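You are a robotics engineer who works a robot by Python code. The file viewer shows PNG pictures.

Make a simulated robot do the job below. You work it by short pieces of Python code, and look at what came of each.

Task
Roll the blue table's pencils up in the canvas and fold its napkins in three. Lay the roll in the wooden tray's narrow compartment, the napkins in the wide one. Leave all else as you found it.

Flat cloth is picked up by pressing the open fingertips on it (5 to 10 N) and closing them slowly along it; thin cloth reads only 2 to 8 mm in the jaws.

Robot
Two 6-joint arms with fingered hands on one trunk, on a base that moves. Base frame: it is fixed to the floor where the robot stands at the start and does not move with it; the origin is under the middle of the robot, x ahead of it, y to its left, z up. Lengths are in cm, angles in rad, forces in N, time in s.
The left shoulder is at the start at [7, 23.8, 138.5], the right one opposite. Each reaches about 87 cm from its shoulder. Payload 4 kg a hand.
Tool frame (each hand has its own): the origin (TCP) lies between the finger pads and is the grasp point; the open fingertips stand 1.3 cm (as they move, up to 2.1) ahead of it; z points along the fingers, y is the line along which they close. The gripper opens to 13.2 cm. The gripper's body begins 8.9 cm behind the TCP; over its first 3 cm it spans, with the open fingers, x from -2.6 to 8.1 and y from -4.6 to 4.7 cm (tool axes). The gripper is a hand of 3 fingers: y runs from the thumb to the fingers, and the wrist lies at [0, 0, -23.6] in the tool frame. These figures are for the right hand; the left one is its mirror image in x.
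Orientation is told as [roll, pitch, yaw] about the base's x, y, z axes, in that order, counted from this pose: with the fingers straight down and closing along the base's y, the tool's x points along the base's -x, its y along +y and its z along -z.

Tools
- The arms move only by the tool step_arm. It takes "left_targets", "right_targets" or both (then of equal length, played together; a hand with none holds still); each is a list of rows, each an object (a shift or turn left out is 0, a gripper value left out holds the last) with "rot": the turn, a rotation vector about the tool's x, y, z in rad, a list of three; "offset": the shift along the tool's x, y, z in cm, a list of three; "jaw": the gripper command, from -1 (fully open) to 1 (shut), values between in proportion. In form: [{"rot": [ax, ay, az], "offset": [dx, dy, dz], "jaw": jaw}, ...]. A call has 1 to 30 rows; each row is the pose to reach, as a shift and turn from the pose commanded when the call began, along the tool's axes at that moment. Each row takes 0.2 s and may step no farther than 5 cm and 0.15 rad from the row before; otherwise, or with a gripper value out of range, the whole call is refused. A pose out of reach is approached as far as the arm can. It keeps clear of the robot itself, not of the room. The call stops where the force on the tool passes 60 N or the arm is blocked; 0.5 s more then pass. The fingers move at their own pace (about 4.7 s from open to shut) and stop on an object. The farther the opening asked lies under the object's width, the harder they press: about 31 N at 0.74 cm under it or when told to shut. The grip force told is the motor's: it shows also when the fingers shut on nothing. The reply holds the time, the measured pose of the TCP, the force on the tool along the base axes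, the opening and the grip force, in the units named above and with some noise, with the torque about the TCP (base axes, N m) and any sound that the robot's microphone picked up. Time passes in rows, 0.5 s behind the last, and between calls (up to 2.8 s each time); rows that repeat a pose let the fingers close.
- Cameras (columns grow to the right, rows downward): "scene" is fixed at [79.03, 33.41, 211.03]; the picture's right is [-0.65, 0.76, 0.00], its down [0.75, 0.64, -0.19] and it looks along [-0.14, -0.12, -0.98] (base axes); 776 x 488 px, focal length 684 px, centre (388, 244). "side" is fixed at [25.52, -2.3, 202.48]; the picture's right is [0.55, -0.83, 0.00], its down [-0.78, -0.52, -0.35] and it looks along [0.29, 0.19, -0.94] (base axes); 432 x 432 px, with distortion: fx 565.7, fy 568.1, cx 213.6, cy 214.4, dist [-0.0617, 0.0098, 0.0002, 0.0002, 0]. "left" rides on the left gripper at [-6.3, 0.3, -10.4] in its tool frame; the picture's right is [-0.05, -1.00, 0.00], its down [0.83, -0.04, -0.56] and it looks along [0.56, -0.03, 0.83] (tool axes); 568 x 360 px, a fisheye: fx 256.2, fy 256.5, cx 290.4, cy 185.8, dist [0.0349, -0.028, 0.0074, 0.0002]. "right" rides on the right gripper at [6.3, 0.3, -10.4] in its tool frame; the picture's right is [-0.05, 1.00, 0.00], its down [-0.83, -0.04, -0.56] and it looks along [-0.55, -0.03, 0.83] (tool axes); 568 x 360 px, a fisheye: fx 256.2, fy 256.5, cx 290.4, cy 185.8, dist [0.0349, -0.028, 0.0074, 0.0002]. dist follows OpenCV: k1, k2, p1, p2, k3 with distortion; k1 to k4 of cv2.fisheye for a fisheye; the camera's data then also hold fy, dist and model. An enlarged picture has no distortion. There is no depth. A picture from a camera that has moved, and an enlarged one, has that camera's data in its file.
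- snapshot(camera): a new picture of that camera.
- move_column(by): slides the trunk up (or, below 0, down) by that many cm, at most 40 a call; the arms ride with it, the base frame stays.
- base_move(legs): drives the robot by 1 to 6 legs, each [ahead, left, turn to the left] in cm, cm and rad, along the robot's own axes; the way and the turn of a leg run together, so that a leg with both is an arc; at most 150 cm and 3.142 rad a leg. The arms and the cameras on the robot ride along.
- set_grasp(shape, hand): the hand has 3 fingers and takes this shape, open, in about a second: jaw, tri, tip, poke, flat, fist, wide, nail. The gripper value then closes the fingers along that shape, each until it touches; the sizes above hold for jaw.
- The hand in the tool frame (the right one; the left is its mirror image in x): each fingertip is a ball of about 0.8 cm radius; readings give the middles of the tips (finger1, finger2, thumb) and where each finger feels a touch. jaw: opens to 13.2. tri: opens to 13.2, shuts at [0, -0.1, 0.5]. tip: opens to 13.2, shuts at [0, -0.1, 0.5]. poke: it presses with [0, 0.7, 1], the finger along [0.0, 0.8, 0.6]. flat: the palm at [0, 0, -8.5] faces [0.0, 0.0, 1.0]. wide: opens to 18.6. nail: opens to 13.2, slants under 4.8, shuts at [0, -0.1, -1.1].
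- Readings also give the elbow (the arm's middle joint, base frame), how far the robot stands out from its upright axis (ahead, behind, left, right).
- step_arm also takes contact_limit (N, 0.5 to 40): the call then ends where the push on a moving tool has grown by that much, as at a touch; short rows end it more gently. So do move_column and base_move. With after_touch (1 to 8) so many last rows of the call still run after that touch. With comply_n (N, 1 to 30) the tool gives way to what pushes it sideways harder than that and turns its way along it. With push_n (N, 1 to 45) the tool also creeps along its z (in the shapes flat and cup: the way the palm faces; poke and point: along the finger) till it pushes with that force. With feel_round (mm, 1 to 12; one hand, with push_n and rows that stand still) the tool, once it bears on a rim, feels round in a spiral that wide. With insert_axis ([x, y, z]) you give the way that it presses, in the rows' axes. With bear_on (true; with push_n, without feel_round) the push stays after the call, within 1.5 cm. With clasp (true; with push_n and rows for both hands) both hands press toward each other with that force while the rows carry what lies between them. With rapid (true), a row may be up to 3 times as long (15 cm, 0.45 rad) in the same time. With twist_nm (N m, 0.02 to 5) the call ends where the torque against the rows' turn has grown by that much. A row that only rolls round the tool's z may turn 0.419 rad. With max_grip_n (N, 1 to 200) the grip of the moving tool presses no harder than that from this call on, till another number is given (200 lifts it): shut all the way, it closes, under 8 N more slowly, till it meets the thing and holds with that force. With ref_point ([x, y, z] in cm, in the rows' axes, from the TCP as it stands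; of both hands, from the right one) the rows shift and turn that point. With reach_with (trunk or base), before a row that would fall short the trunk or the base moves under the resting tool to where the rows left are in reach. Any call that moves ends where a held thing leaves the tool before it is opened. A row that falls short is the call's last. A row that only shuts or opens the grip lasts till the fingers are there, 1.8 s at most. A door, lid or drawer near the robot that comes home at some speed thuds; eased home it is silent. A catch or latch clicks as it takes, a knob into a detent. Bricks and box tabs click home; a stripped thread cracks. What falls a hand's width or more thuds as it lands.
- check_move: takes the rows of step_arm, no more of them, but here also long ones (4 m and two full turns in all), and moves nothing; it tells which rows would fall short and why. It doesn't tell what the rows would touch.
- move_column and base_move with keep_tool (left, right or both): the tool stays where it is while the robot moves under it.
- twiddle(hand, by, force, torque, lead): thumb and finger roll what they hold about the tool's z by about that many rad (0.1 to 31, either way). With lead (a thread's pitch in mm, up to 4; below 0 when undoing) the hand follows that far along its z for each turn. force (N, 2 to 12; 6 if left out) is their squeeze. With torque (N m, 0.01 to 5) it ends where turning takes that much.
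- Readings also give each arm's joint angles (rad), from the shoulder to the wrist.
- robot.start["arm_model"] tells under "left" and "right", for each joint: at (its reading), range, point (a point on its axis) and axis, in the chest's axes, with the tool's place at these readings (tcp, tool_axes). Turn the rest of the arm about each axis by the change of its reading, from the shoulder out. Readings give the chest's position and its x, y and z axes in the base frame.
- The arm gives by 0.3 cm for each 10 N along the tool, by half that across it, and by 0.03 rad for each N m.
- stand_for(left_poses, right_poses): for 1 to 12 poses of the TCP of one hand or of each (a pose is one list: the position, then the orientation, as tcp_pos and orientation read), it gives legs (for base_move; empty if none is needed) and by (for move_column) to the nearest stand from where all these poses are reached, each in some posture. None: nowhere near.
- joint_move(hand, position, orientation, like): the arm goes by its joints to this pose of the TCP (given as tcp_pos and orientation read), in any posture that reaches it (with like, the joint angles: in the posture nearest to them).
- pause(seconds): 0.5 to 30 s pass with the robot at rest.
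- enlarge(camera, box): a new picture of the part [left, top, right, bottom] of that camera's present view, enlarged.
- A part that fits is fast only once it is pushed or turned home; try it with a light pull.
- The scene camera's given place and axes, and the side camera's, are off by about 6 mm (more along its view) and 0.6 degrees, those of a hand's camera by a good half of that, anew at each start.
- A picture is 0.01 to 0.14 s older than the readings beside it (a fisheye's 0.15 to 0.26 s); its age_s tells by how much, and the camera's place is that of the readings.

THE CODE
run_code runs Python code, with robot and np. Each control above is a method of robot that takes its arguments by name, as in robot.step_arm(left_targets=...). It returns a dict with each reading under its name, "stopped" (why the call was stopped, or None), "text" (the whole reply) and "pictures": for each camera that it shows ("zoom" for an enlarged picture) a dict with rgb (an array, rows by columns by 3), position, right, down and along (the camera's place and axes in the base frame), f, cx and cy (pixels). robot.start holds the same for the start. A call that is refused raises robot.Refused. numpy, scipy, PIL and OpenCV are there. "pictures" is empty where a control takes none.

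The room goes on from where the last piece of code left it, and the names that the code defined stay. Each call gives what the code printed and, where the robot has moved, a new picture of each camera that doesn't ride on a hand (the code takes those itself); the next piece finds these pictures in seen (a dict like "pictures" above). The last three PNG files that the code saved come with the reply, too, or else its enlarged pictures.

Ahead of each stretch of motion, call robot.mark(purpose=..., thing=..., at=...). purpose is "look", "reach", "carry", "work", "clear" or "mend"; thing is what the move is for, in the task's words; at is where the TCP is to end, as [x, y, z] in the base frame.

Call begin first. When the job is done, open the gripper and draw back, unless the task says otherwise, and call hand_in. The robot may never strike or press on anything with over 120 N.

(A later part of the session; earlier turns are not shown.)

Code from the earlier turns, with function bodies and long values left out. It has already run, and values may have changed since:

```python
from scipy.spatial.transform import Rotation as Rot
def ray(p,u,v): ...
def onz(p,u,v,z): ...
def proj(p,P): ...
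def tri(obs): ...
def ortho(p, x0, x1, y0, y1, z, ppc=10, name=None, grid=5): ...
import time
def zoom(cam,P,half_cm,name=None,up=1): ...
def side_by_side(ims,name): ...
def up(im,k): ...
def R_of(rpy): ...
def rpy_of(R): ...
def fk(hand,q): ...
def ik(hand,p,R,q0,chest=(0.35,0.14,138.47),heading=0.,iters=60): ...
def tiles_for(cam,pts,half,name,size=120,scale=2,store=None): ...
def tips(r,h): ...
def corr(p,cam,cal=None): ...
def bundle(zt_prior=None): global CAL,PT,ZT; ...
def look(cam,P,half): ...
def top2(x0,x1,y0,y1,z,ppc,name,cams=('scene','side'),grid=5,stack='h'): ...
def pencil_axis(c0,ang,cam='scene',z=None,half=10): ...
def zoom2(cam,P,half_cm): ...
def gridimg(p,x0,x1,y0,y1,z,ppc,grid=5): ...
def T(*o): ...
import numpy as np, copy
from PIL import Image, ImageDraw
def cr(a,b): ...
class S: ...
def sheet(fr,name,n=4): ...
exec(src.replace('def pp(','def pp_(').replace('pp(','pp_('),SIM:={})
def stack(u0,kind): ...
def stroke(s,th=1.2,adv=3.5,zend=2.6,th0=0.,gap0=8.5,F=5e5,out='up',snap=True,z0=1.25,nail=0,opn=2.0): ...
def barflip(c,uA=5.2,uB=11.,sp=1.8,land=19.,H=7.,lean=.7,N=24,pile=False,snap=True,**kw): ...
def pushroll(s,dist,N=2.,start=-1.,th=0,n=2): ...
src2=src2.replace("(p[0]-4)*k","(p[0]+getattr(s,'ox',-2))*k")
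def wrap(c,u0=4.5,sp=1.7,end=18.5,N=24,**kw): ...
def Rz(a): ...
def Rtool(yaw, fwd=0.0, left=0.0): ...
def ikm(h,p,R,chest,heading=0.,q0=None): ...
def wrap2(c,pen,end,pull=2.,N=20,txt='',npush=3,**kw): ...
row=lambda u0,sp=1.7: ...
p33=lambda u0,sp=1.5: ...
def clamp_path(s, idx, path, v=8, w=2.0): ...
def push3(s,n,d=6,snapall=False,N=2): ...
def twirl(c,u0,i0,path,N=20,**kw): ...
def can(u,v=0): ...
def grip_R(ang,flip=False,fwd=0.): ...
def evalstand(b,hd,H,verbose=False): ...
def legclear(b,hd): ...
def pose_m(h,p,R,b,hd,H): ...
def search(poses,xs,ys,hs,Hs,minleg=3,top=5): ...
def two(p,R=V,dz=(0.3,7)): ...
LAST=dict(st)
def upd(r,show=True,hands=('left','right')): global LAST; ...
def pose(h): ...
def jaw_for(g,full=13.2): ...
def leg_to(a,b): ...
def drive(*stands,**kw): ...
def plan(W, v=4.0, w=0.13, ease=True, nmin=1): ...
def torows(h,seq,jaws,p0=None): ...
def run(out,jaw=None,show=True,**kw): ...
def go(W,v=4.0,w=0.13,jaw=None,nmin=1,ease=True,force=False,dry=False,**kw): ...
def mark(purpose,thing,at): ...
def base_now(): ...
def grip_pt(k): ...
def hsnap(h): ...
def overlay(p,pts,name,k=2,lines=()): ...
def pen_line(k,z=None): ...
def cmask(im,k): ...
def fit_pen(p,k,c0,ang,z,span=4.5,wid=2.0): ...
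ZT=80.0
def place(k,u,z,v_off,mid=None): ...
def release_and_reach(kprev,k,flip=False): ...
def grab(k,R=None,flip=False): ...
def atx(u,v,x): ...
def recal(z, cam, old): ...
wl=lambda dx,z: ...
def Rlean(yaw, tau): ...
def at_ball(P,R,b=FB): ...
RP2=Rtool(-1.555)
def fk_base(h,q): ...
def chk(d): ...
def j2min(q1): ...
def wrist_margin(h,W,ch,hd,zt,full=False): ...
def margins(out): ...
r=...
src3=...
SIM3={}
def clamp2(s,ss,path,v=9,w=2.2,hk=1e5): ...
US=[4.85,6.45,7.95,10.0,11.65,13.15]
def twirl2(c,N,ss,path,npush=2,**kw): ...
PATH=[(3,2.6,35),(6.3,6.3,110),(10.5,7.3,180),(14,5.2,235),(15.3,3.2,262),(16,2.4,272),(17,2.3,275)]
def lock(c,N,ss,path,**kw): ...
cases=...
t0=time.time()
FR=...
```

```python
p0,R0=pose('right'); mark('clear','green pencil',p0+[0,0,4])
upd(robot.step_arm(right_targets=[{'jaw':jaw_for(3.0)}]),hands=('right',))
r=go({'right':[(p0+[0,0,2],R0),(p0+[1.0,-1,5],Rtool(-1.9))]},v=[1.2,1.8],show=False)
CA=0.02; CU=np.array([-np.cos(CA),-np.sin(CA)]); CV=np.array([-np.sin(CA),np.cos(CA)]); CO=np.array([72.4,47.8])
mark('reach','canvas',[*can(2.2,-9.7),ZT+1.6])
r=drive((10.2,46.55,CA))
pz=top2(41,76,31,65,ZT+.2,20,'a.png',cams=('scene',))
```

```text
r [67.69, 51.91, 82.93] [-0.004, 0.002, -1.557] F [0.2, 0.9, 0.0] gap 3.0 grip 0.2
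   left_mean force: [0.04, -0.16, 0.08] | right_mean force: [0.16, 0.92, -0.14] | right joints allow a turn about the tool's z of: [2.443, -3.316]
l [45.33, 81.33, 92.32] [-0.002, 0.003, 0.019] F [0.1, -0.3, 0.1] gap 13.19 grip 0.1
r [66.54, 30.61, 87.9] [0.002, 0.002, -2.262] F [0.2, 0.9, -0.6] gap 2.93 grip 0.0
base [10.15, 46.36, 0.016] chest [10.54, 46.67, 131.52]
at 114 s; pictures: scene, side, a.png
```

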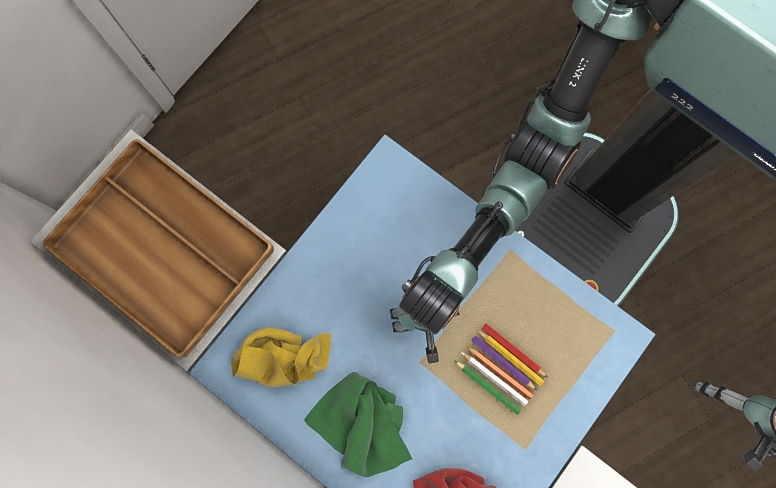

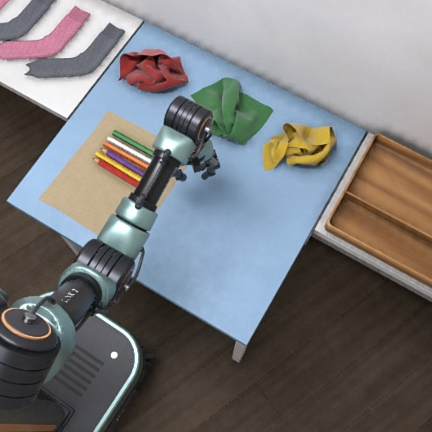

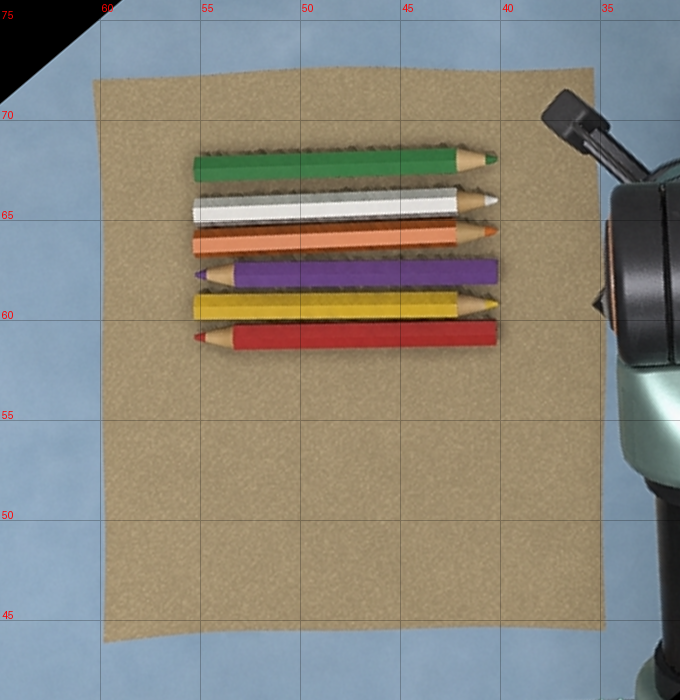

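```python
SIDE={'right':-1,'left':1}; HANDS=('left','right')
def Rx(a): return Rot.from_rotvec([a,0,0]).as_matrix()
def Rhand(h,phi,psi,cam=1,ang=None):
    # cam=+1: camera starts toward +x (fingers outside) and turns up and back; cam=-1: mirror in x (thumb outside)
    sd=SIDE[h]; ang=CA if ang is None else ang
    yaw=(np.pi if sd<0 else 0) if cam>0 else (0 if sd<0 else np.pi)
    return Rz(ang)@Rx(-sd*np.radians(psi))@R_of([0,0,yaw])@Rz(cam*sd*np.radians(phi))
PINCH=np.array([0,0,.5])
def cpose(h,u,v,z,phi,psi,cam=1):
    R=Rhand(h,phi,psi,cam); return (np.r_[can(u,SIDE[h]*v),ZT+z]-R@PINCH,R)
def hand_spheres(h,gap=.3):
    m=1 if h=='right' else -1; g=gap/2; S=[]
    for x,sg in((1.2,1),(-1.2,1),(0,-1)):
        S+=[(x,sg*(g+.75),.5,.85),(x,sg*(g+1.0),1.25,.27),(x,sg*(g+1.9),-1.2,.95),(x,sg*(4.1+g*.45),-4.1,1.05)]
    S+=[(x,y,z,1.2) for x in(-1.6,1.6) for y in(-3.5,3.5) for z in(-9.8,-13)]
    S+=[(m*x,y,z,.3) for x,z in((7.9,-10.5),(6.6,-9.0),(7.2,-12)) for y in(-.7,1.3)]
    S+=[(0,0,-18,4.3),(0,0,-23.6,6.3)]
    return np.array(S)
def clearance(h,seq,gap=.3):
    S=hand_spheres(h,gap); out=[]
    for p,R in seq:
        P=p+S[:,:3]@R.T; c=P[:,2]-S[:,3]-ZT; i=int(np.argmin(c)); wl_=102.15+.0445*(3.75-P[:,1])-P[:,0]-S[:,3]
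        out.append((c[i],i,wl_.min()))
    return np.array(out)
def both(f): return {h:f(h) for h in HANDS}
def dry(W,v=4,w=.13,gap=.3,show_every=0):
    out,kn=plan({h:[pose(h)]+W[h] for h in W},v,w); print('rows',len(out[list(W)[0]]),'knots',kn,margins(out))
    for h in W:
        c=clearance(h,out[h],gap); print(h,'table clearance at knots',c[np.minimum(kn,len(c)-1),0].round(1),'min',c[:,0].min().round(2),'wall',c[:,2].min().round(1))
    idx=np.unique(np.r_[np.minimum(kn,len(c)-1),np.linspace(0,len(c)-1,max(2,29-len(kn))).round().astype(int)])[-30:]
    t=chk({h:[out[h][i] for i in idx] for h in W})['text']; print([l for l in t.split('\n') if 'fingertips' not in l], idx if 'short' in t else '')
    return out
FOLD1=[(2.2,8.2,1.0,0,6),(2.4,8.25,2.4,8,18),(3.3,8.35,4.0,40,38),(5.6,8.5,6.3,95,55),(9,8.5,7.2,160,58),(12.5,8.5,5.8,205,58),(14,8.5,3.6,235,55)]
W=both(lambda h:[cpose(h,2.2,10.5,5,0,3),cpose(h,2.2,9.7,1.0,0,0)]+[cpose(h,*k) for k in FOLD1])
out=dry(W)
```

```text
rows 59 knots [11 13 14 16 23 33 45 53 58] {'left': (0.0, 0, 4.28, [0.21, 0.11, 0.0, 1.33, 1.06, -1.58, -2.56]), 'right': (0.01, 12, 0.02, [0.21, 0.11, 0.0, 1.33, 1.06, -1.58, -2.56])}
left table clearance at knots [ 3.7 -0.1  0.   1.1  2.2  4.6  5.2  3.9  2.3] min -0.11 wall 21.5
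right table clearance at knots [ 3.8 -0.1  0.   1.1  2.2  4.6  5.2  3.9  2.3] min -0.11 wall 22.0
['left hand would fall short: row 1, 2, 3, 4, 5, 6, 24 (row 1: joint 5 at its end (1 is at the shoulder); short by 0.7 cm and 0.0 rad; another posture of the arm reaches the last pose; with reach_with the robot looks for a place from which the rows are in reach)', "right hand would fall short: row 28 (row 28: the arm would meet the robot's body; short by 1.0 cm and 4.503 rad; another posture of the arm reaches the last pose; with reach_with the robot looks for a place from which the rows are in reach)"] [ 0  3  6  9 11 12 13 14 15 16 18 21 23 24 27 31 33 34 37 40 43 45 46 49 52 53 55 58]
at 114 s; pictures: scene, side
```

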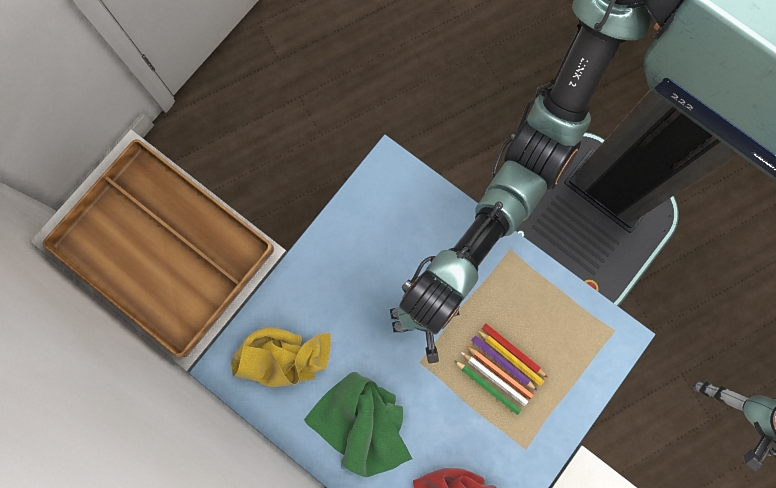

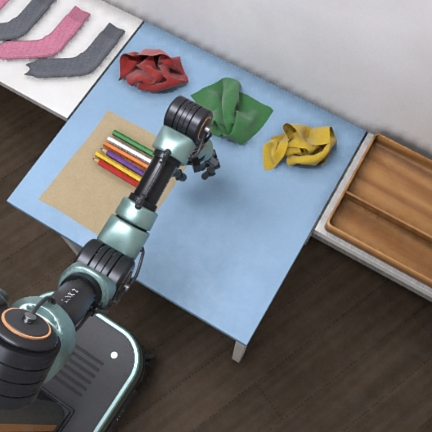

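```python
def torows(h,seq,jaws,p0=None):
    p0,R0=p0 or pose(h); rows=[]; prev=np.zeros(3)
    for i,(p,R) in enumerate(seq):
        rv=Rot.from_matrix(R0.T@R).as_rotvec(); a=np.linalg.norm(rv)
        if a>1e-6:
            alt=rv*(1-2*np.pi/a)
            if np.linalg.norm(alt-prev)<np.linalg.norm(rv-prev): rv=alt
        prev=rv
        r={'offset':[float(x) for x in R0.T@(np.array(p)-p0)],'rot':[float(x) for x in rv]}
        j=jaws[i] if isinstance(jaws,(list,np.ndarray)) else jaws
        if j is not None: r['jaw']=float(j)
        rows.append(r)
    return rows
APP={'left':[(np.array([59.,73,89.5]),Rtool(CA,.16))],'right':[(np.array([68.5,33,87.5]),Rtool(-2.7))]}
W=both(lambda h:APP[h]+[cpose(h,2.2,10.3,4,0,2),cpose(h,2.2,9.7,1.0,0,0)]+[cpose(h,*k) for k in FOLD1])
out=dry(W)
```

```text
rows 45 knots [ 4  9 10 10 12 17 25 34 40 44] {'left': (0.0, 1, 0.21, [0.21, 0.11, 0.0, 1.33, 1.06, -1.58, -2.56]), 'right': (0.01, 9, 0.02, [0.21, 0.11, 0.0, 1.33, 1.06, -1.58, -2.56])}
left table clearance at knots [ 7.5  0.2 -0.1 -0.1  1.1  2.1  4.6  5.2  3.9  2.3] min -0.14 wall 21.5
right table clearance at knots [ 5.9  0.2 -0.1 -0.1  1.1  2.1  4.6  5.2  3.9  2.3] min -0.14 wall 22.0
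['every row is in reach']
at 114 s; pictures: scene, side
```

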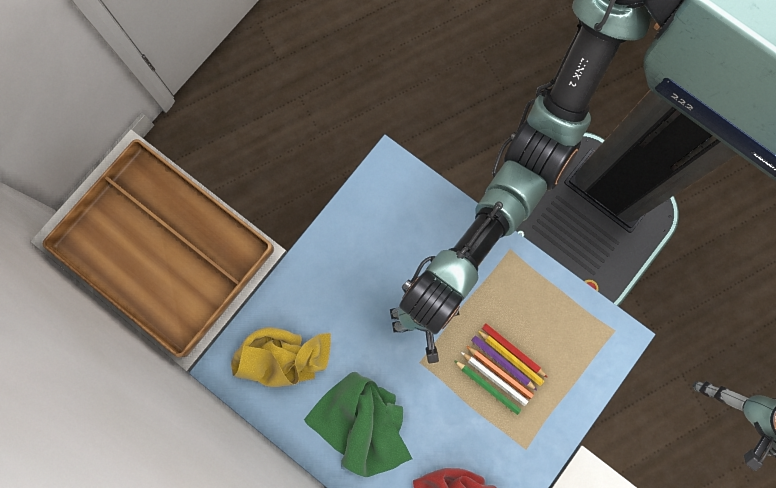

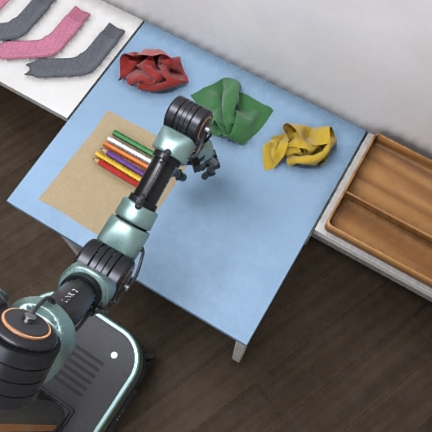

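```python
APP['left']=[(np.array([52.,78.5,90.5]),Rtool(CA,.16)),(np.array([63.,69,88]),Rtool(CA,.12))]
APP['right']=[(np.array([67.3,31.5,87.8]),Rtool(-2.45)),(np.array([69,34,86.8]),Rtool(-2.8))]
W=both(lambda h:APP[h]+[cpose(h,2.2,9.8,3.2,0,0)])
r=go(W,v=2.0,jaw=jaw_for(3.0),max_grip_n=200)
def hviews(name,lines=(),k=1.25):
    ims=[]
    for h in HANDS:
        p=hsnap(h); overlay(p,list(tips(LAST,h)),'/tmp/_h.jpg',k=k,lines=lines); ims.append(np.array(Image.open('/tmp/_h.jpg')))
    side_by_side(ims,name)
CL=[[[72.6,35.35,80.1],[72.05,60.3,80.1],[43.9,59.8,80.1],[44.5,34.8,80.1],[72.6,35.35,80.1]]]
hviews('h.png',CL)
for h in HANDS: print(tips(LAST,h).round(2))
```

```text
l [70.0, 57.54, 83.77] [0.004, -0.002, 0.018] F [0.0, 0.0, 0.1] gap 2.96 grip 0.0
r [70.49, 37.92, 83.65] [-0.007, 0.0, -3.119] F [-0.2, 0.6, -0.2] gap 2.93 grip 0.1
   left joints allow a turn about the tool's z of: [4.712, -1.222] | right joints allow a turn about the tool's z of: [1.222, -4.712]
[[71.21 59.83 83.25]
 [68.81 59.85 83.39]
 [70.09 55.16 83.38]]
[[71.76 35.62 83.  ]
 [69.44 35.54 83.02]
 [70.45 40.3  83.23]]
at 119 s; pictures: scene, side, h.png
```

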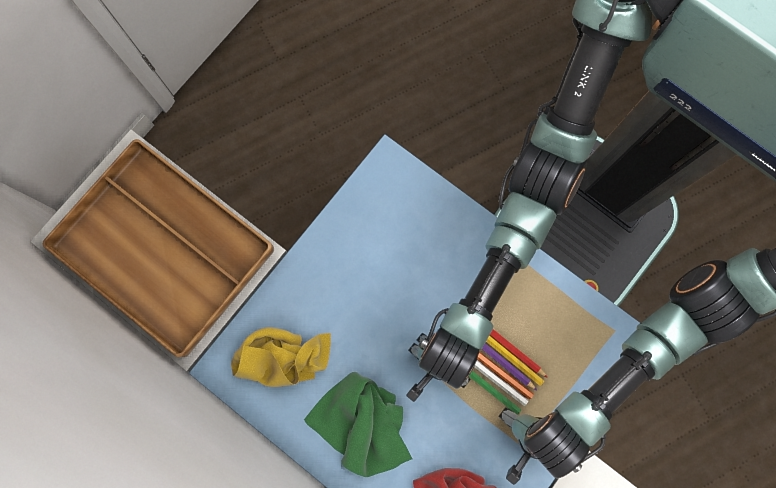

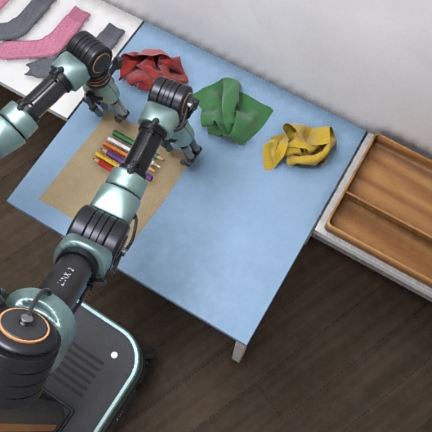

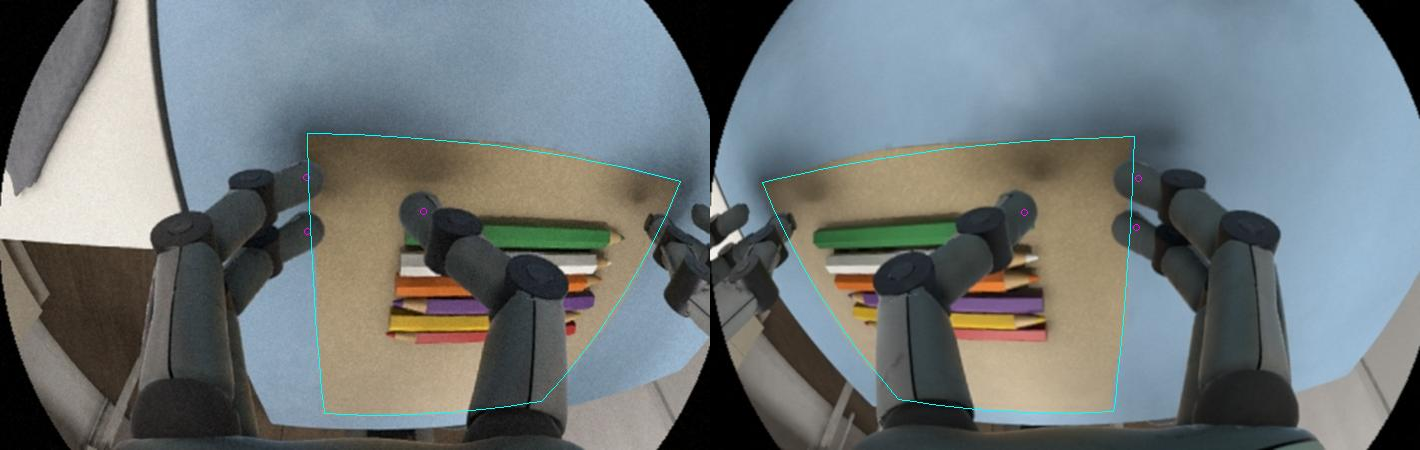

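```python
r=go(both(lambda h:[cpose(h,2.2,9.6,1.3,0,0)]),v=.7,show=False)
r=upd(robot.step_arm(left_targets=[{}]*4,right_targets=[{}]*4,push_n=6))
mark('work','canvas',[*can(2.2,-8.2),ZT+1.6])
def pinch_close(hs,g0,inward,tilt=0.,push=6,n=7,hold=3):
    # inward: {hand: base-frame unit vector}; the tool follows by half the closing so that the inner finger stays put
    args={}
    for h in hs:
        p0,R0=pose(h); c0=p0+R0@PINCH; seq=[];jw=[]
        for i in range(1,n+hold+1):
            a=min(i/n,1); d=np.array(inward[h],float); ax=np.cross([0,0,-1.],d); ax=ax/np.linalg.norm(ax) if np.linalg.norm(ax)>1e-6 else ax
            R=Rot.from_rotvec(ax*np.radians(tilt)*a*a).as_matrix()@R0
            seq.append((c0+d*a*g0/2-R@PINCH,R)); jw.append(jaw_for(g0*(1-a)))
        args[h+'_targets']=torows(h,seq,jw)
    return upd(robot.step_arm(**args,push_n=push),hands=hs)
r=pinch_close(HANDS,3.0,{'left':np.r_[-CV,0],'right':np.r_[CV,0]},tilt=5)
for h in HANDS: print(r[h+'_fingertips'])
hviews('h.png')
```

```text
l [69.91, 57.34, 81.43] [0.002, 0.0, 0.026] F [-0.2, 0.2, 5.3] gap 2.98 grip 0.0
r [70.36, 38.14, 81.47] [0.007, 0.0, -3.128] F [-1.5, 0.6, 7.6] gap 2.98 grip 0.1
   left_mean force: [-0.19, 0.06, 2.57] | right_mean force: [-0.19, 0.63, 2.22] | left joints allow a turn about the tool's z of: [4.712, -1.222] | right joints allow a turn about the tool's z of: [1.222, -4.712]
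l [69.97, 55.9, 80.95] [-0.089, 0.002, 0.028] F [0.3, 0.9, 4.8] gap 0.29 grip 31.0
r [70.42, 39.56, 80.99] [-0.08, 0.007, -3.124] F [-0.4, -1.4, 8.3] gap 0.21 grip 30.8
   left_mean force: [-0.05, 1.05, 4.91] | right_mean force: [0.26, -0.99, 6.54] | left joints allow a turn about the tool's z of: [4.712, -1.222] | right joints allow a turn about the tool's z of: [1.222, -4.712]
[[-1.21, 0.11, 0.05], [1.19, 0.2, 0.09], [-0.03, 0.18, -0.27]]
[[1.27, 0.22, 0.06], [-1.19, 0.07, 0.1], [0.05, -0.01, -0.11]]
at 124 s; pictures: scene, side, h.png
```

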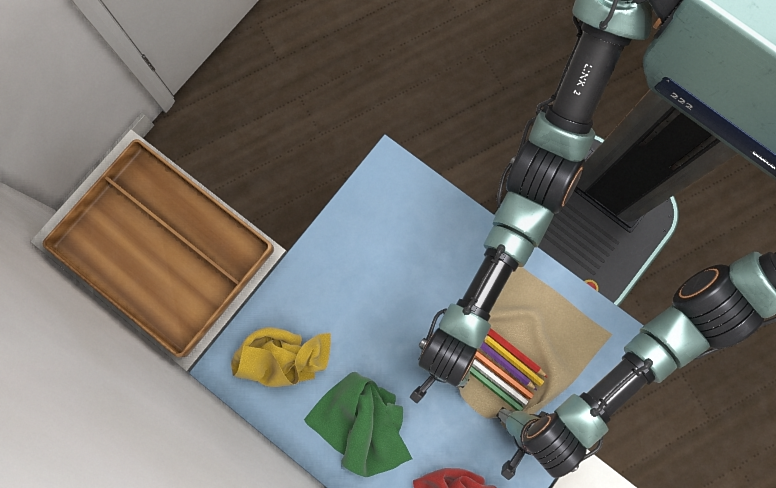

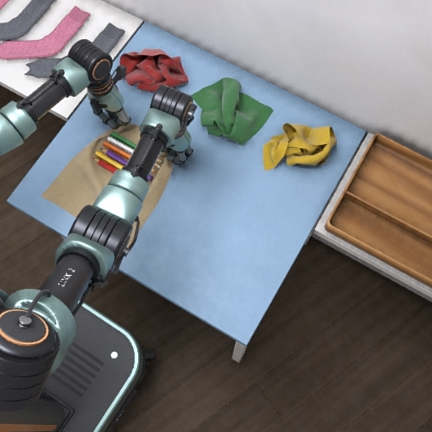

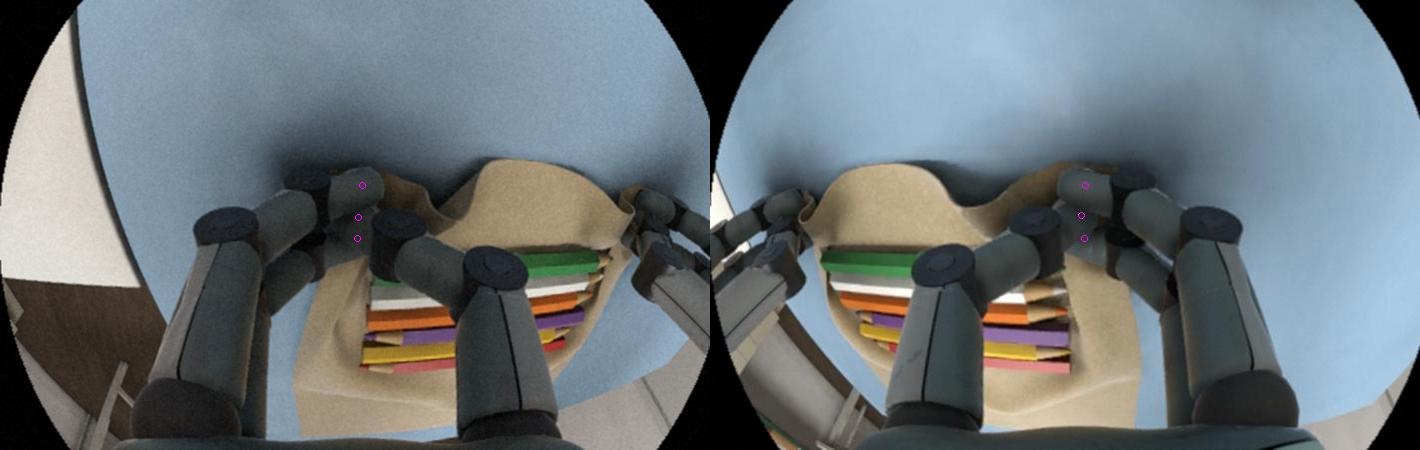

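```python
def hz(h,box,k=1.):
    z=robot.enlarge(camera=h,box=box)['pictures']['zoom']; return up(z['rgb'],k) if k!=1 else z['rgb']
side_by_side([hz('left',[230,100,400,240],1.15),hz('right',[180,100,350,240],1.15)],'h.png')
side_by_side([hz('left',[450,110,560,220],1.15),hz('right',[20,110,130,220],1.15)],'h2.png')
top2(41,76,31,65,ZT+.2,19,'a.png');
```

```text
at 124 s; pictures: h.png, h2.png, a.png
```

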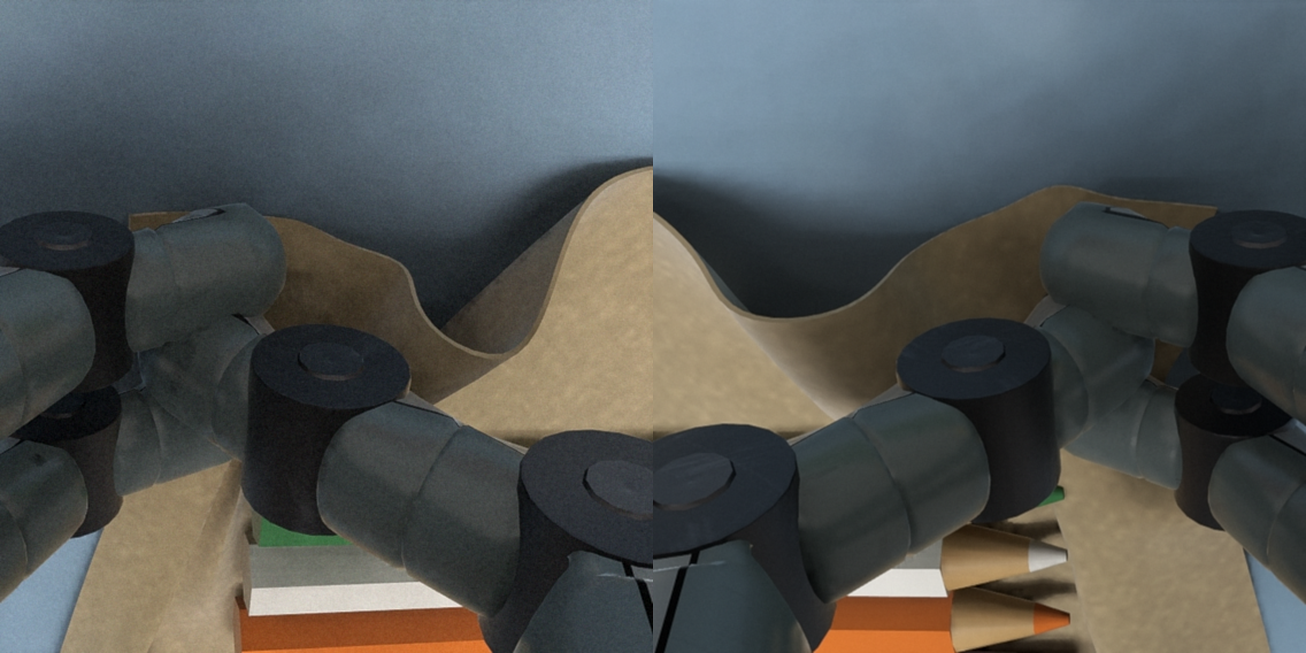

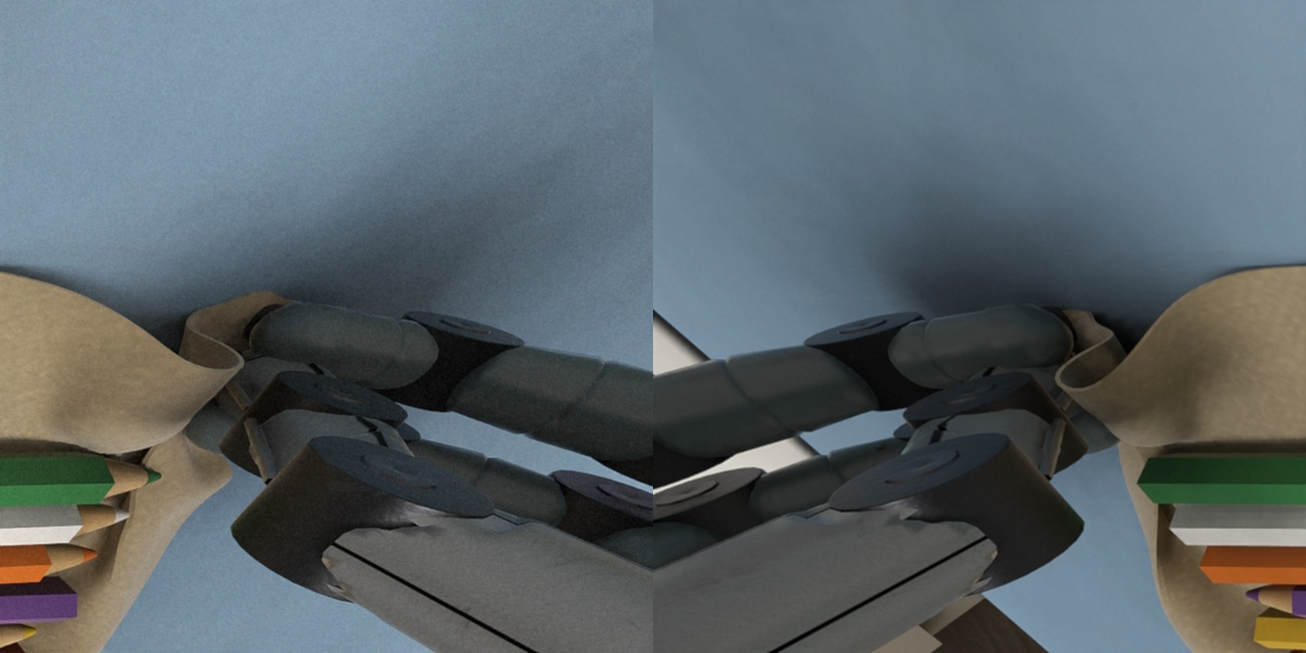

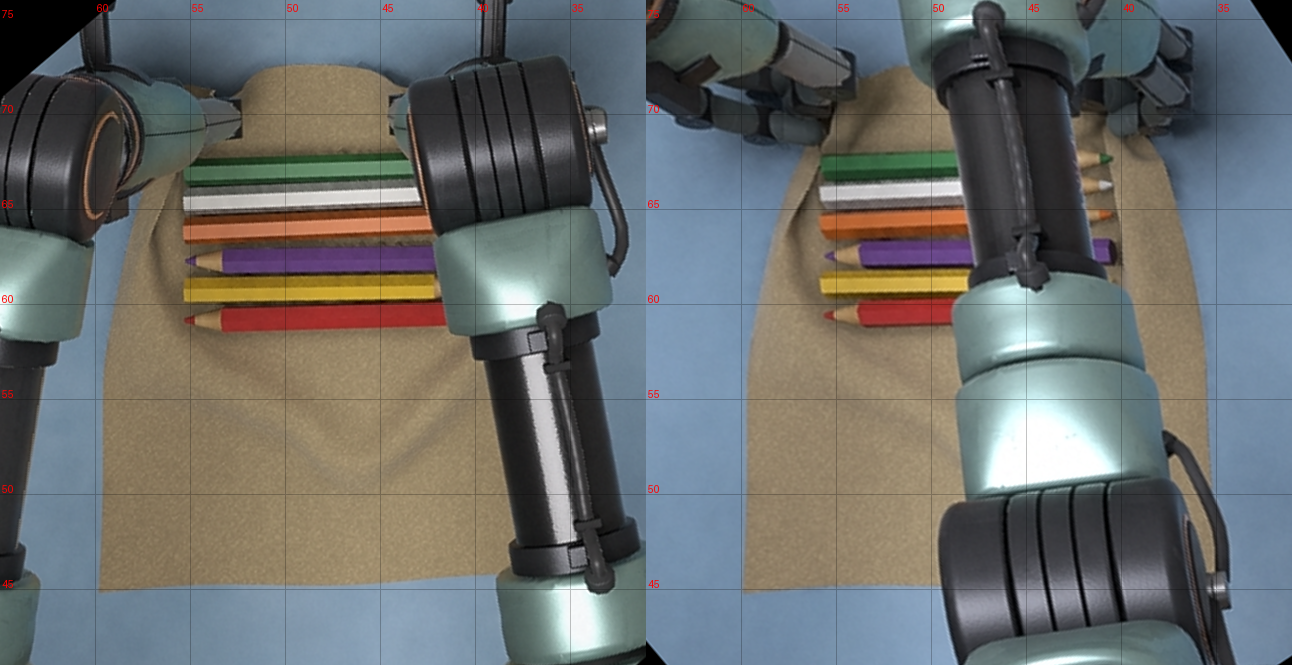

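```python
mark('mend','canvas',[*can(2.2,-11.3),ZT+3])
W=both(lambda h:[(pose(h)[0]+np.r_[CV*SIDE[h]*3.0,0],Rhand(h,0,2))])
r=go(W,v=.5,push_n=4)
side_by_side([hz('left',[200,90,420,260],.9),hz('right',[160,90,380,260],.9)],'h1.png')
r=go(both(lambda h:[(pose(h)[0]+[0,0,1.8],pose(h)[1])]),v=.6)
for h in HANDS: print(r[h+'_fingertips'])
hviews('h.png')
```

```text
l [69.98, 58.73, 80.96] [-0.04, -0.004, 0.017] F [1.0, -1.9, 4.9] gap 0.0 grip 30.8
r [70.46, 36.79, 81.04] [-0.044, -0.007, -3.122] F [-0.6, 3.4, 5.3] gap 0.0 grip 31.3
   left joints allow a turn about the tool's z of: [4.712, -1.222] | right joints allow a turn about the tool's z of: [1.222, -4.712]
STOPPED: stopped in row 4 (left hand): the held thing left the tool; the commanded pose is now the measured one
l [69.89, 58.86, 82.32] [-0.037, 0.0, 0.016] F [-0.1, -0.2, 0.2] gap 0.0 grip 30.9
r [70.33, 36.63, 82.3] [-0.04, -0.01, -3.122] F [-0.1, 0.7, -0.2] gap 0.0 grip 31.3
   left joints allow a turn about the tool's z of: [4.712, -1.222] | right joints allow a turn about the tool's z of: [1.222, -4.712] | stopped in row 4 (left hand): the held thing left the tool; the commanded pose is now the measured one
[[-1.19, -0.1, 0.14], [1.18, -0.01, 0.2], [0.0, 0.35, -0.09]]
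[[1.13, -0.03, 0.19], [-1.2, -0.14, 0.11], [-0.04, 0.06, -0.11]]
at 127 s; pictures: scene, side, h1.png, h.png
```

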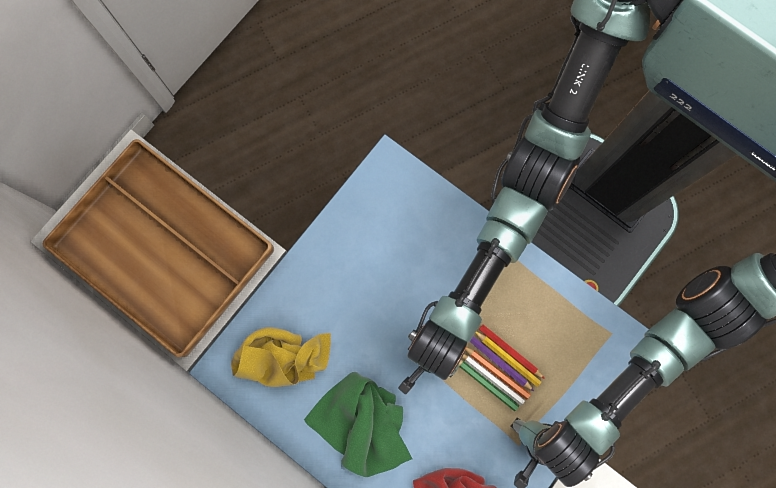

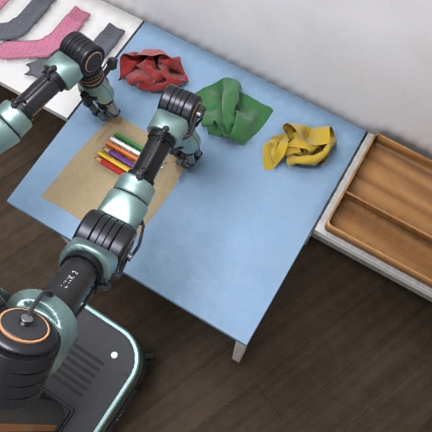

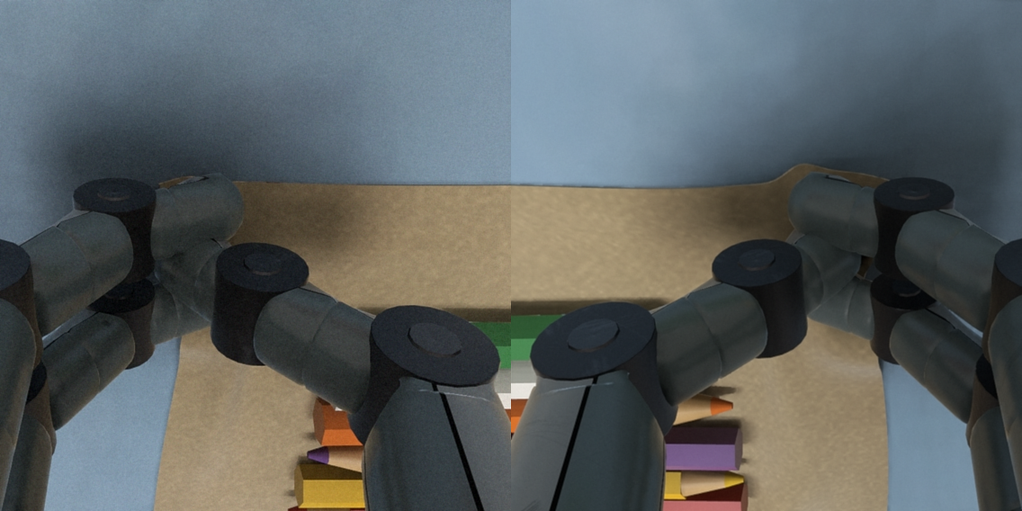

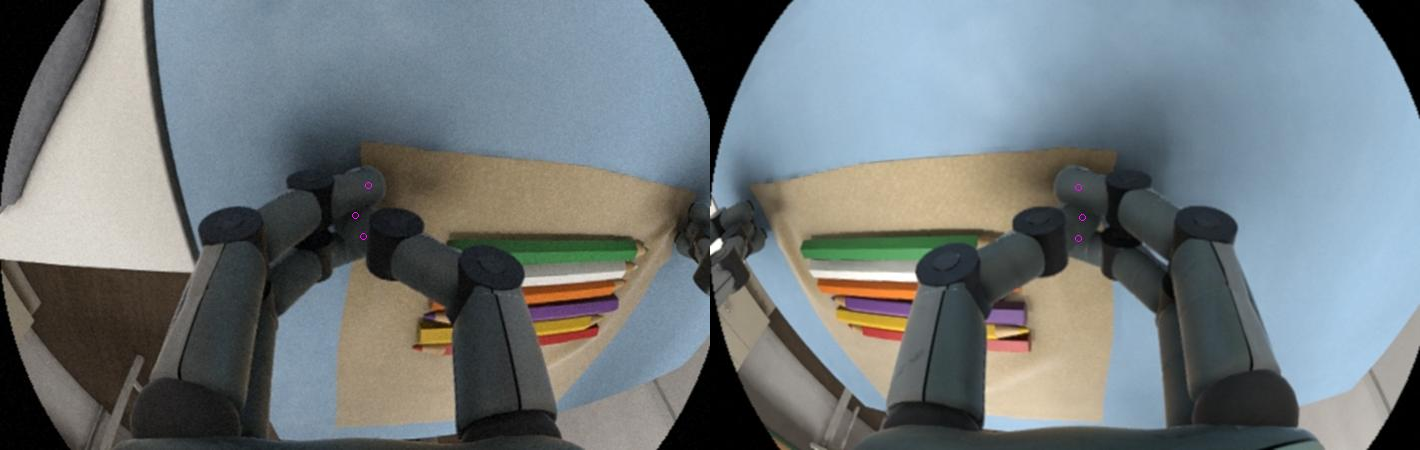

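```python
pl,pr=hsnap('left'),hsnap('right')
print('left corner',onz(pl,362/1.25,142/1.25,80.1),'left edge',onz(pl,345/1.25,280/1.25,80.1),onz(pl,337/1.25,425/1.25,80.1))
print('right corner',onz(pr,(1117-710)/1.25,151/1.25,80.1),'right edge',onz(pr,(1116-710)/1.25,270/1.25,80.1),onz(pr,(1104-710)/1.25,420/1.25,80.1))
top2(41,78,31,65,ZT+.2,18,'a.png');
b=base_now()
for h in HANDS:
    for v in(9.6,8,7.5):
        p,R=cpose(h,1.8,v,1,0,0); print(h,v,np.round(np.concatenate(wrist_margin(h,p-23.62*R[:,2],LAST['chest position'],b[2],R[:,2],True)),2))
print(LAST['left_joint angles'],LAST['right_joint angles'],LAST['left_ft_torque'],LAST['right_ft_torque'])
```

```text
left corner [72.085 59.015 80.1  ] left edge [64.422 59.426 80.1  ] [44.307 59.674 80.1  ]
right corner [72.198 35.07  80.1  ] right edge [65.461 34.862 80.1  ] [44.75  34.773 80.1  ]
left 9.6 [ 0.03  1.93  0.33  0.59  1.96  0.81 -0.24  0.58  1.41]
left 8 [ 0.01  1.97  0.31  0.61  1.98  0.83 -0.27  0.54  1.39]
left 7.5 [ 0.    1.99  0.3   0.62  1.99  0.84 -0.28  0.53  1.39]
right 9.6 [ 0.03  1.93  0.33  0.59  1.96  0.81 -0.24  0.58  1.41]
right 8 [ 0.01  1.97  0.31  0.61  1.98  0.83 -0.27  0.54  1.39]
right 7.5 [ 0.    1.99  0.3   0.62  1.99  0.84 -0.28  0.52  1.39]
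[0.648, -0.223, 0.0, 0.932, -0.141, -1.583, 1.7] [0.66, -0.22, 0.0, 0.911, -0.133, -1.587, 1.707] [0.03, 0.0, 0.0] [-0.12, -0.01, -0.01]
at 127 s; pictures: a.png
```

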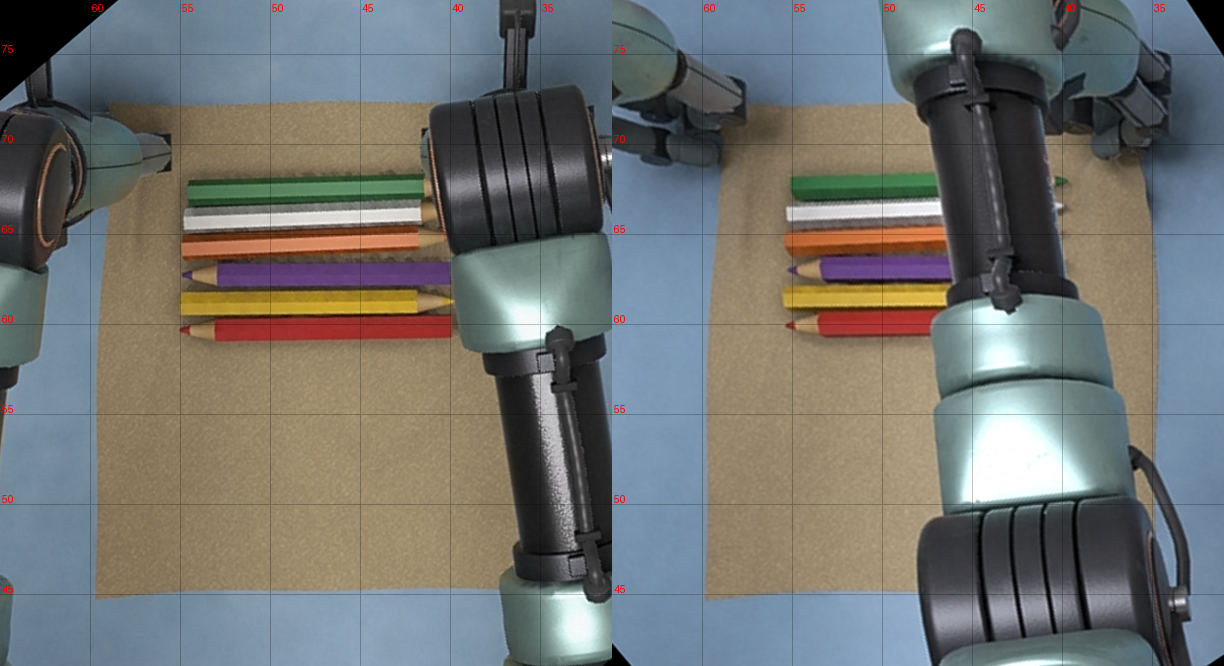

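```python
CA=0.005; CU=np.array([-np.cos(CA),-np.sin(CA)]); CV=np.array([-np.sin(CA),np.cos(CA)]); CO=np.array([72.15,47.05])
mark('mend','canvas',[*can(2.1,-10),ZT+1.5])
def rows_keep(n,**k): return [dict(k) for _ in range(n)]
W=both(lambda h:[cpose(h,2.1,10.0,2.0,0,-.3)])
r=go(W,v=.3,w=.02,nmin=6,jaw=jaw_for(3.0),show=False)
r=go(both(lambda h:[cpose(h,2.1,10.0,1.25,0,-.3)]),v=.5,show=False)
r=upd(robot.step_arm(left_targets=rows_keep(5),right_targets=rows_keep(5),push_n=8))
print('torque',r['left_ft_torque'],r['right_ft_torque'],r['left_fingertips'],r['right_fingertips'])
def close_rows(hs,g0,g1,inward,share=.5,n=4,hold=2,push=8,**kw):
    args={}
    for h in hs:
        p0,R0=pose(h); seq=[];jw=[]
        for i in range(1,n+hold+1):
            a=min(i/n,1); seq.append((p0+np.array(inward[h])*a*(g0-g1)*share,R0)); jw.append(jaw_for(g0+(g1-g0)*a))
        args[h+'_targets']=torows(h,seq,jw)
    r=upd(robot.step_arm(**args,push_n=push,**kw),hands=hs)
    for h in hs: print(h,'torque',r[h+'_ft_torque'],r[h+'_fingertips'])
    return r
INW={'left':np.r_[-CV,0],'right':np.r_[CV,0]}
r=close_rows(HANDS,3.0,1.0,INW,share=.45,n=5,hold=1)
side_by_side([hz('left',[215,100,385,240],1.15),hz('right',[195,100,365,240],1.15)],'h.png')
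```

```text
l [69.97, 56.91, 81.39] [0.0, -0.009, 0.005] F [-0.7, -0.9, 7.8] gap 3.0 grip 0.0
r [70.04, 37.03, 81.42] [0.007, 0.003, -3.138] F [-0.8, -0.2, 8.9] gap 3.08 grip 0.0
   left_mean force: [-0.41, -0.32, 4.71] | left_touch: [[-0.71, 2.21, 1.4], -, -] | right_mean force: [0.02, 0.25, 5.11] | right_touch: [-, [-1.3, 2.29, 1.34], [-0.2, -2.63, 1.37]] | left joints allow a turn about the tool's z of: [4.712, -1.222] | right joints allow a turn about the tool's z of: [1.222, -4.712]
torque [-0.12, -0.03, -0.03] [-0.1, 0.15, 0.0] [[-1.26, 2.28, 0.5], [1.16, 2.2, 0.48], [0.01, -2.27, 0.39]] [[1.26, 2.23, 0.5], [-1.25, 2.4, 0.5], [-0.02, -2.41, 0.37]]
l [70.08, 56.13, 81.07] [0.009, -0.009, 0.005] F [-1.4, 1.1, 11.8] gap 0.49 grip 2.6
r [70.1, 37.78, 81.17] [0.011, 0.009, -3.14] F [0.2, -2.1, 9.7] gap 0.72 grip 3.9
   right_touch: [[0.91, 0.53, 1.22], [-1.41, 0.56, 1.24], -] | left joints allow a turn about the tool's z of: [4.712, -1.222] | right joints allow a turn about the tool's z of: [1.222, -4.712]
left torque [0.06, 0.11, -0.02] [[-1.26, 0.53, 0.23], [1.16, 0.47, 0.29], [-0.08, -0.16, 0.0]]
right torque [-0.21, 0.02, -0.01] [[1.13, 0.76, 0.39], [-1.19, 0.63, 0.35], [0.01, -0.46, -0.02]]
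at 133 s; pictures: scene, side, h.png
```

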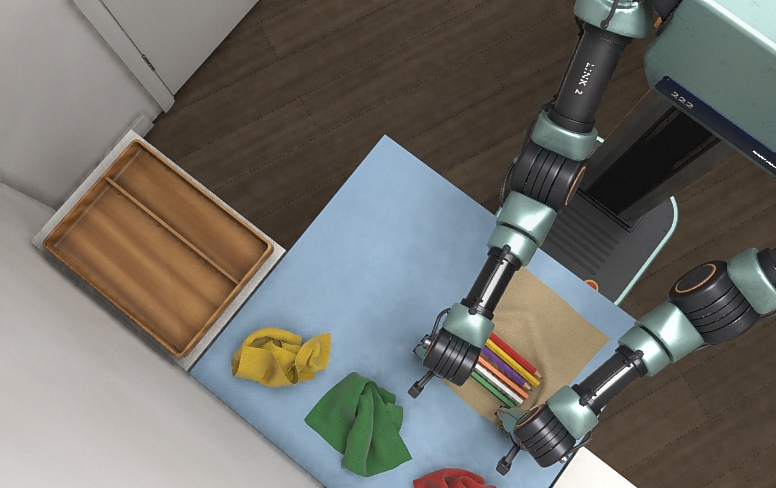

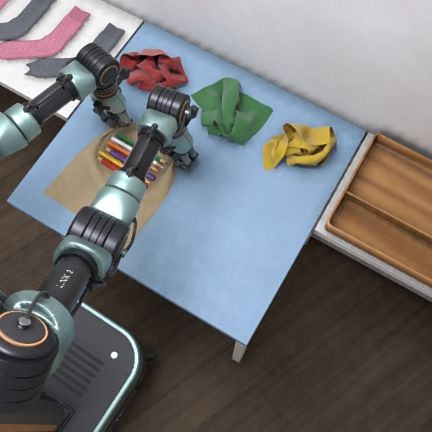

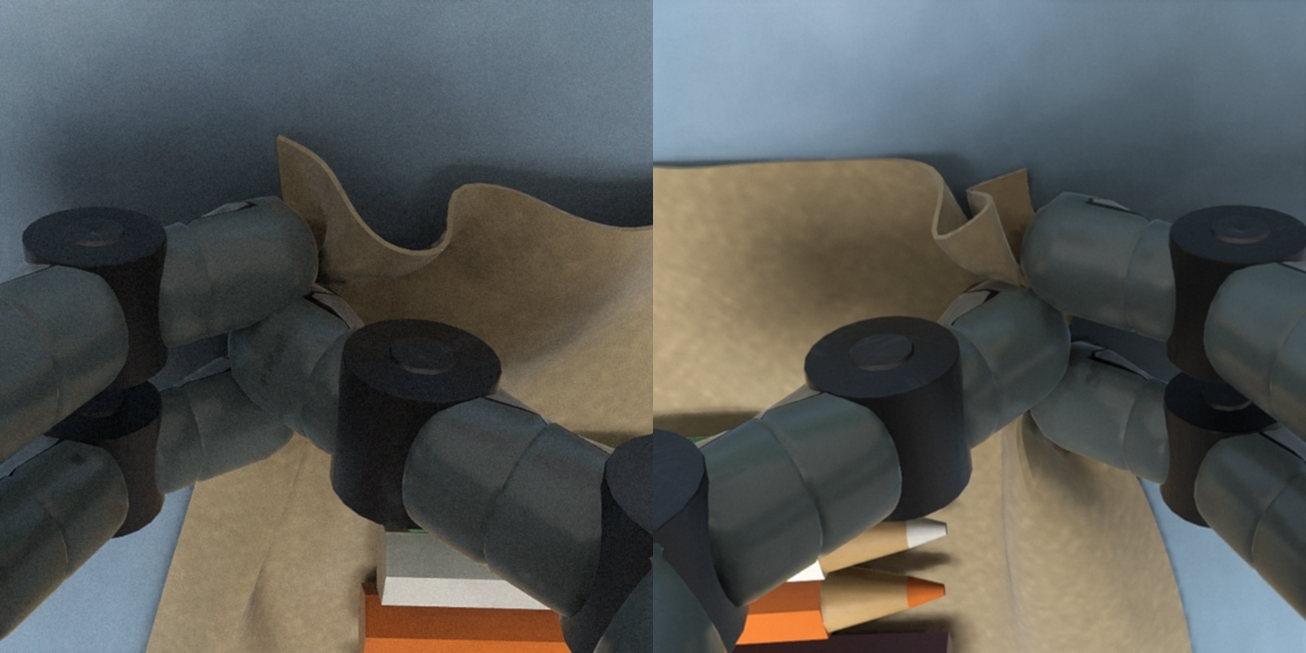

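```python
r=upd(robot.step_arm(left_targets=rows_keep(4,jaw=1.),right_targets=rows_keep(4,jaw=1.),push_n=8))
for h in HANDS: print(r[h+'_fingertips'])
a=[hz('left',[215,100,385,240],.9),hz('right',[195,100,365,240],.9)]; side_by_side(a,'h1.png')
r=go(both(lambda h:[(pose(h)[0]+[0,0,2.2],pose(h)[1])]),v=.5)
for h in HANDS: print(r[h+'_fingertips'])
side_by_side([hz('left',[215,100,385,240],1.15),hz('right',[195,100,365,240],1.15)],'h.png')
side_by_side([hz('left',[450,110,560,220],.9),hz('right',[20,110,130,220],.9)],'h2.png')
```

```text
l [70.09, 56.18, 80.97] [0.009, -0.009, 0.007] F [-0.5, 1.5, 7.4] gap 0.25 grip 31.4
r [70.14, 37.81, 81.1] [0.009, 0.007, -3.138] F [0.9, -1.6, 7.1] gap 0.57 grip 31.0
   left_mean force: [-0.28, 1.46, 6.99] | right_mean force: [0.33, -1.61, 7.42] | right_touch: [[0.87, 0.27, 1.07], [-1.35, 0.15, 1.1], -] | left joints allow a turn about the tool's z of: [4.712, -1.222] | right joints allow a turn about the tool's z of: [1.222, -4.712]
[[-1.23, 0.2, 0.03], [1.15, 0.21, 0.11], [0.01, 0.19, -0.2]]
[[1.19, 0.62, 0.19], [-1.23, 0.48, 0.18], [-0.01, -0.26, -0.04]]
rows 6 margins {'left': (-0.02, 5, 0.98, [0.69, -0.28, 0.0, 0.85, -0.23, -1.56, 1.74]), 'right': (-0.02, 5, 0.62, [0.67, -0.27, 0.0, 0.9, -0.22, -1.59, 1.75])}
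Traceback (most recent call last):
  File "code52", line 5, in <module>
    r=go(both(lambda h:[(pose(h)[0]+[0,0,2.2],pose(h)[1])]),v=.5)
  File "code20", line 84, in go
    raise RuntimeError('not reachable')
RuntimeError: not reachable
at 134 s; pictures: scene, side, h1.png
```

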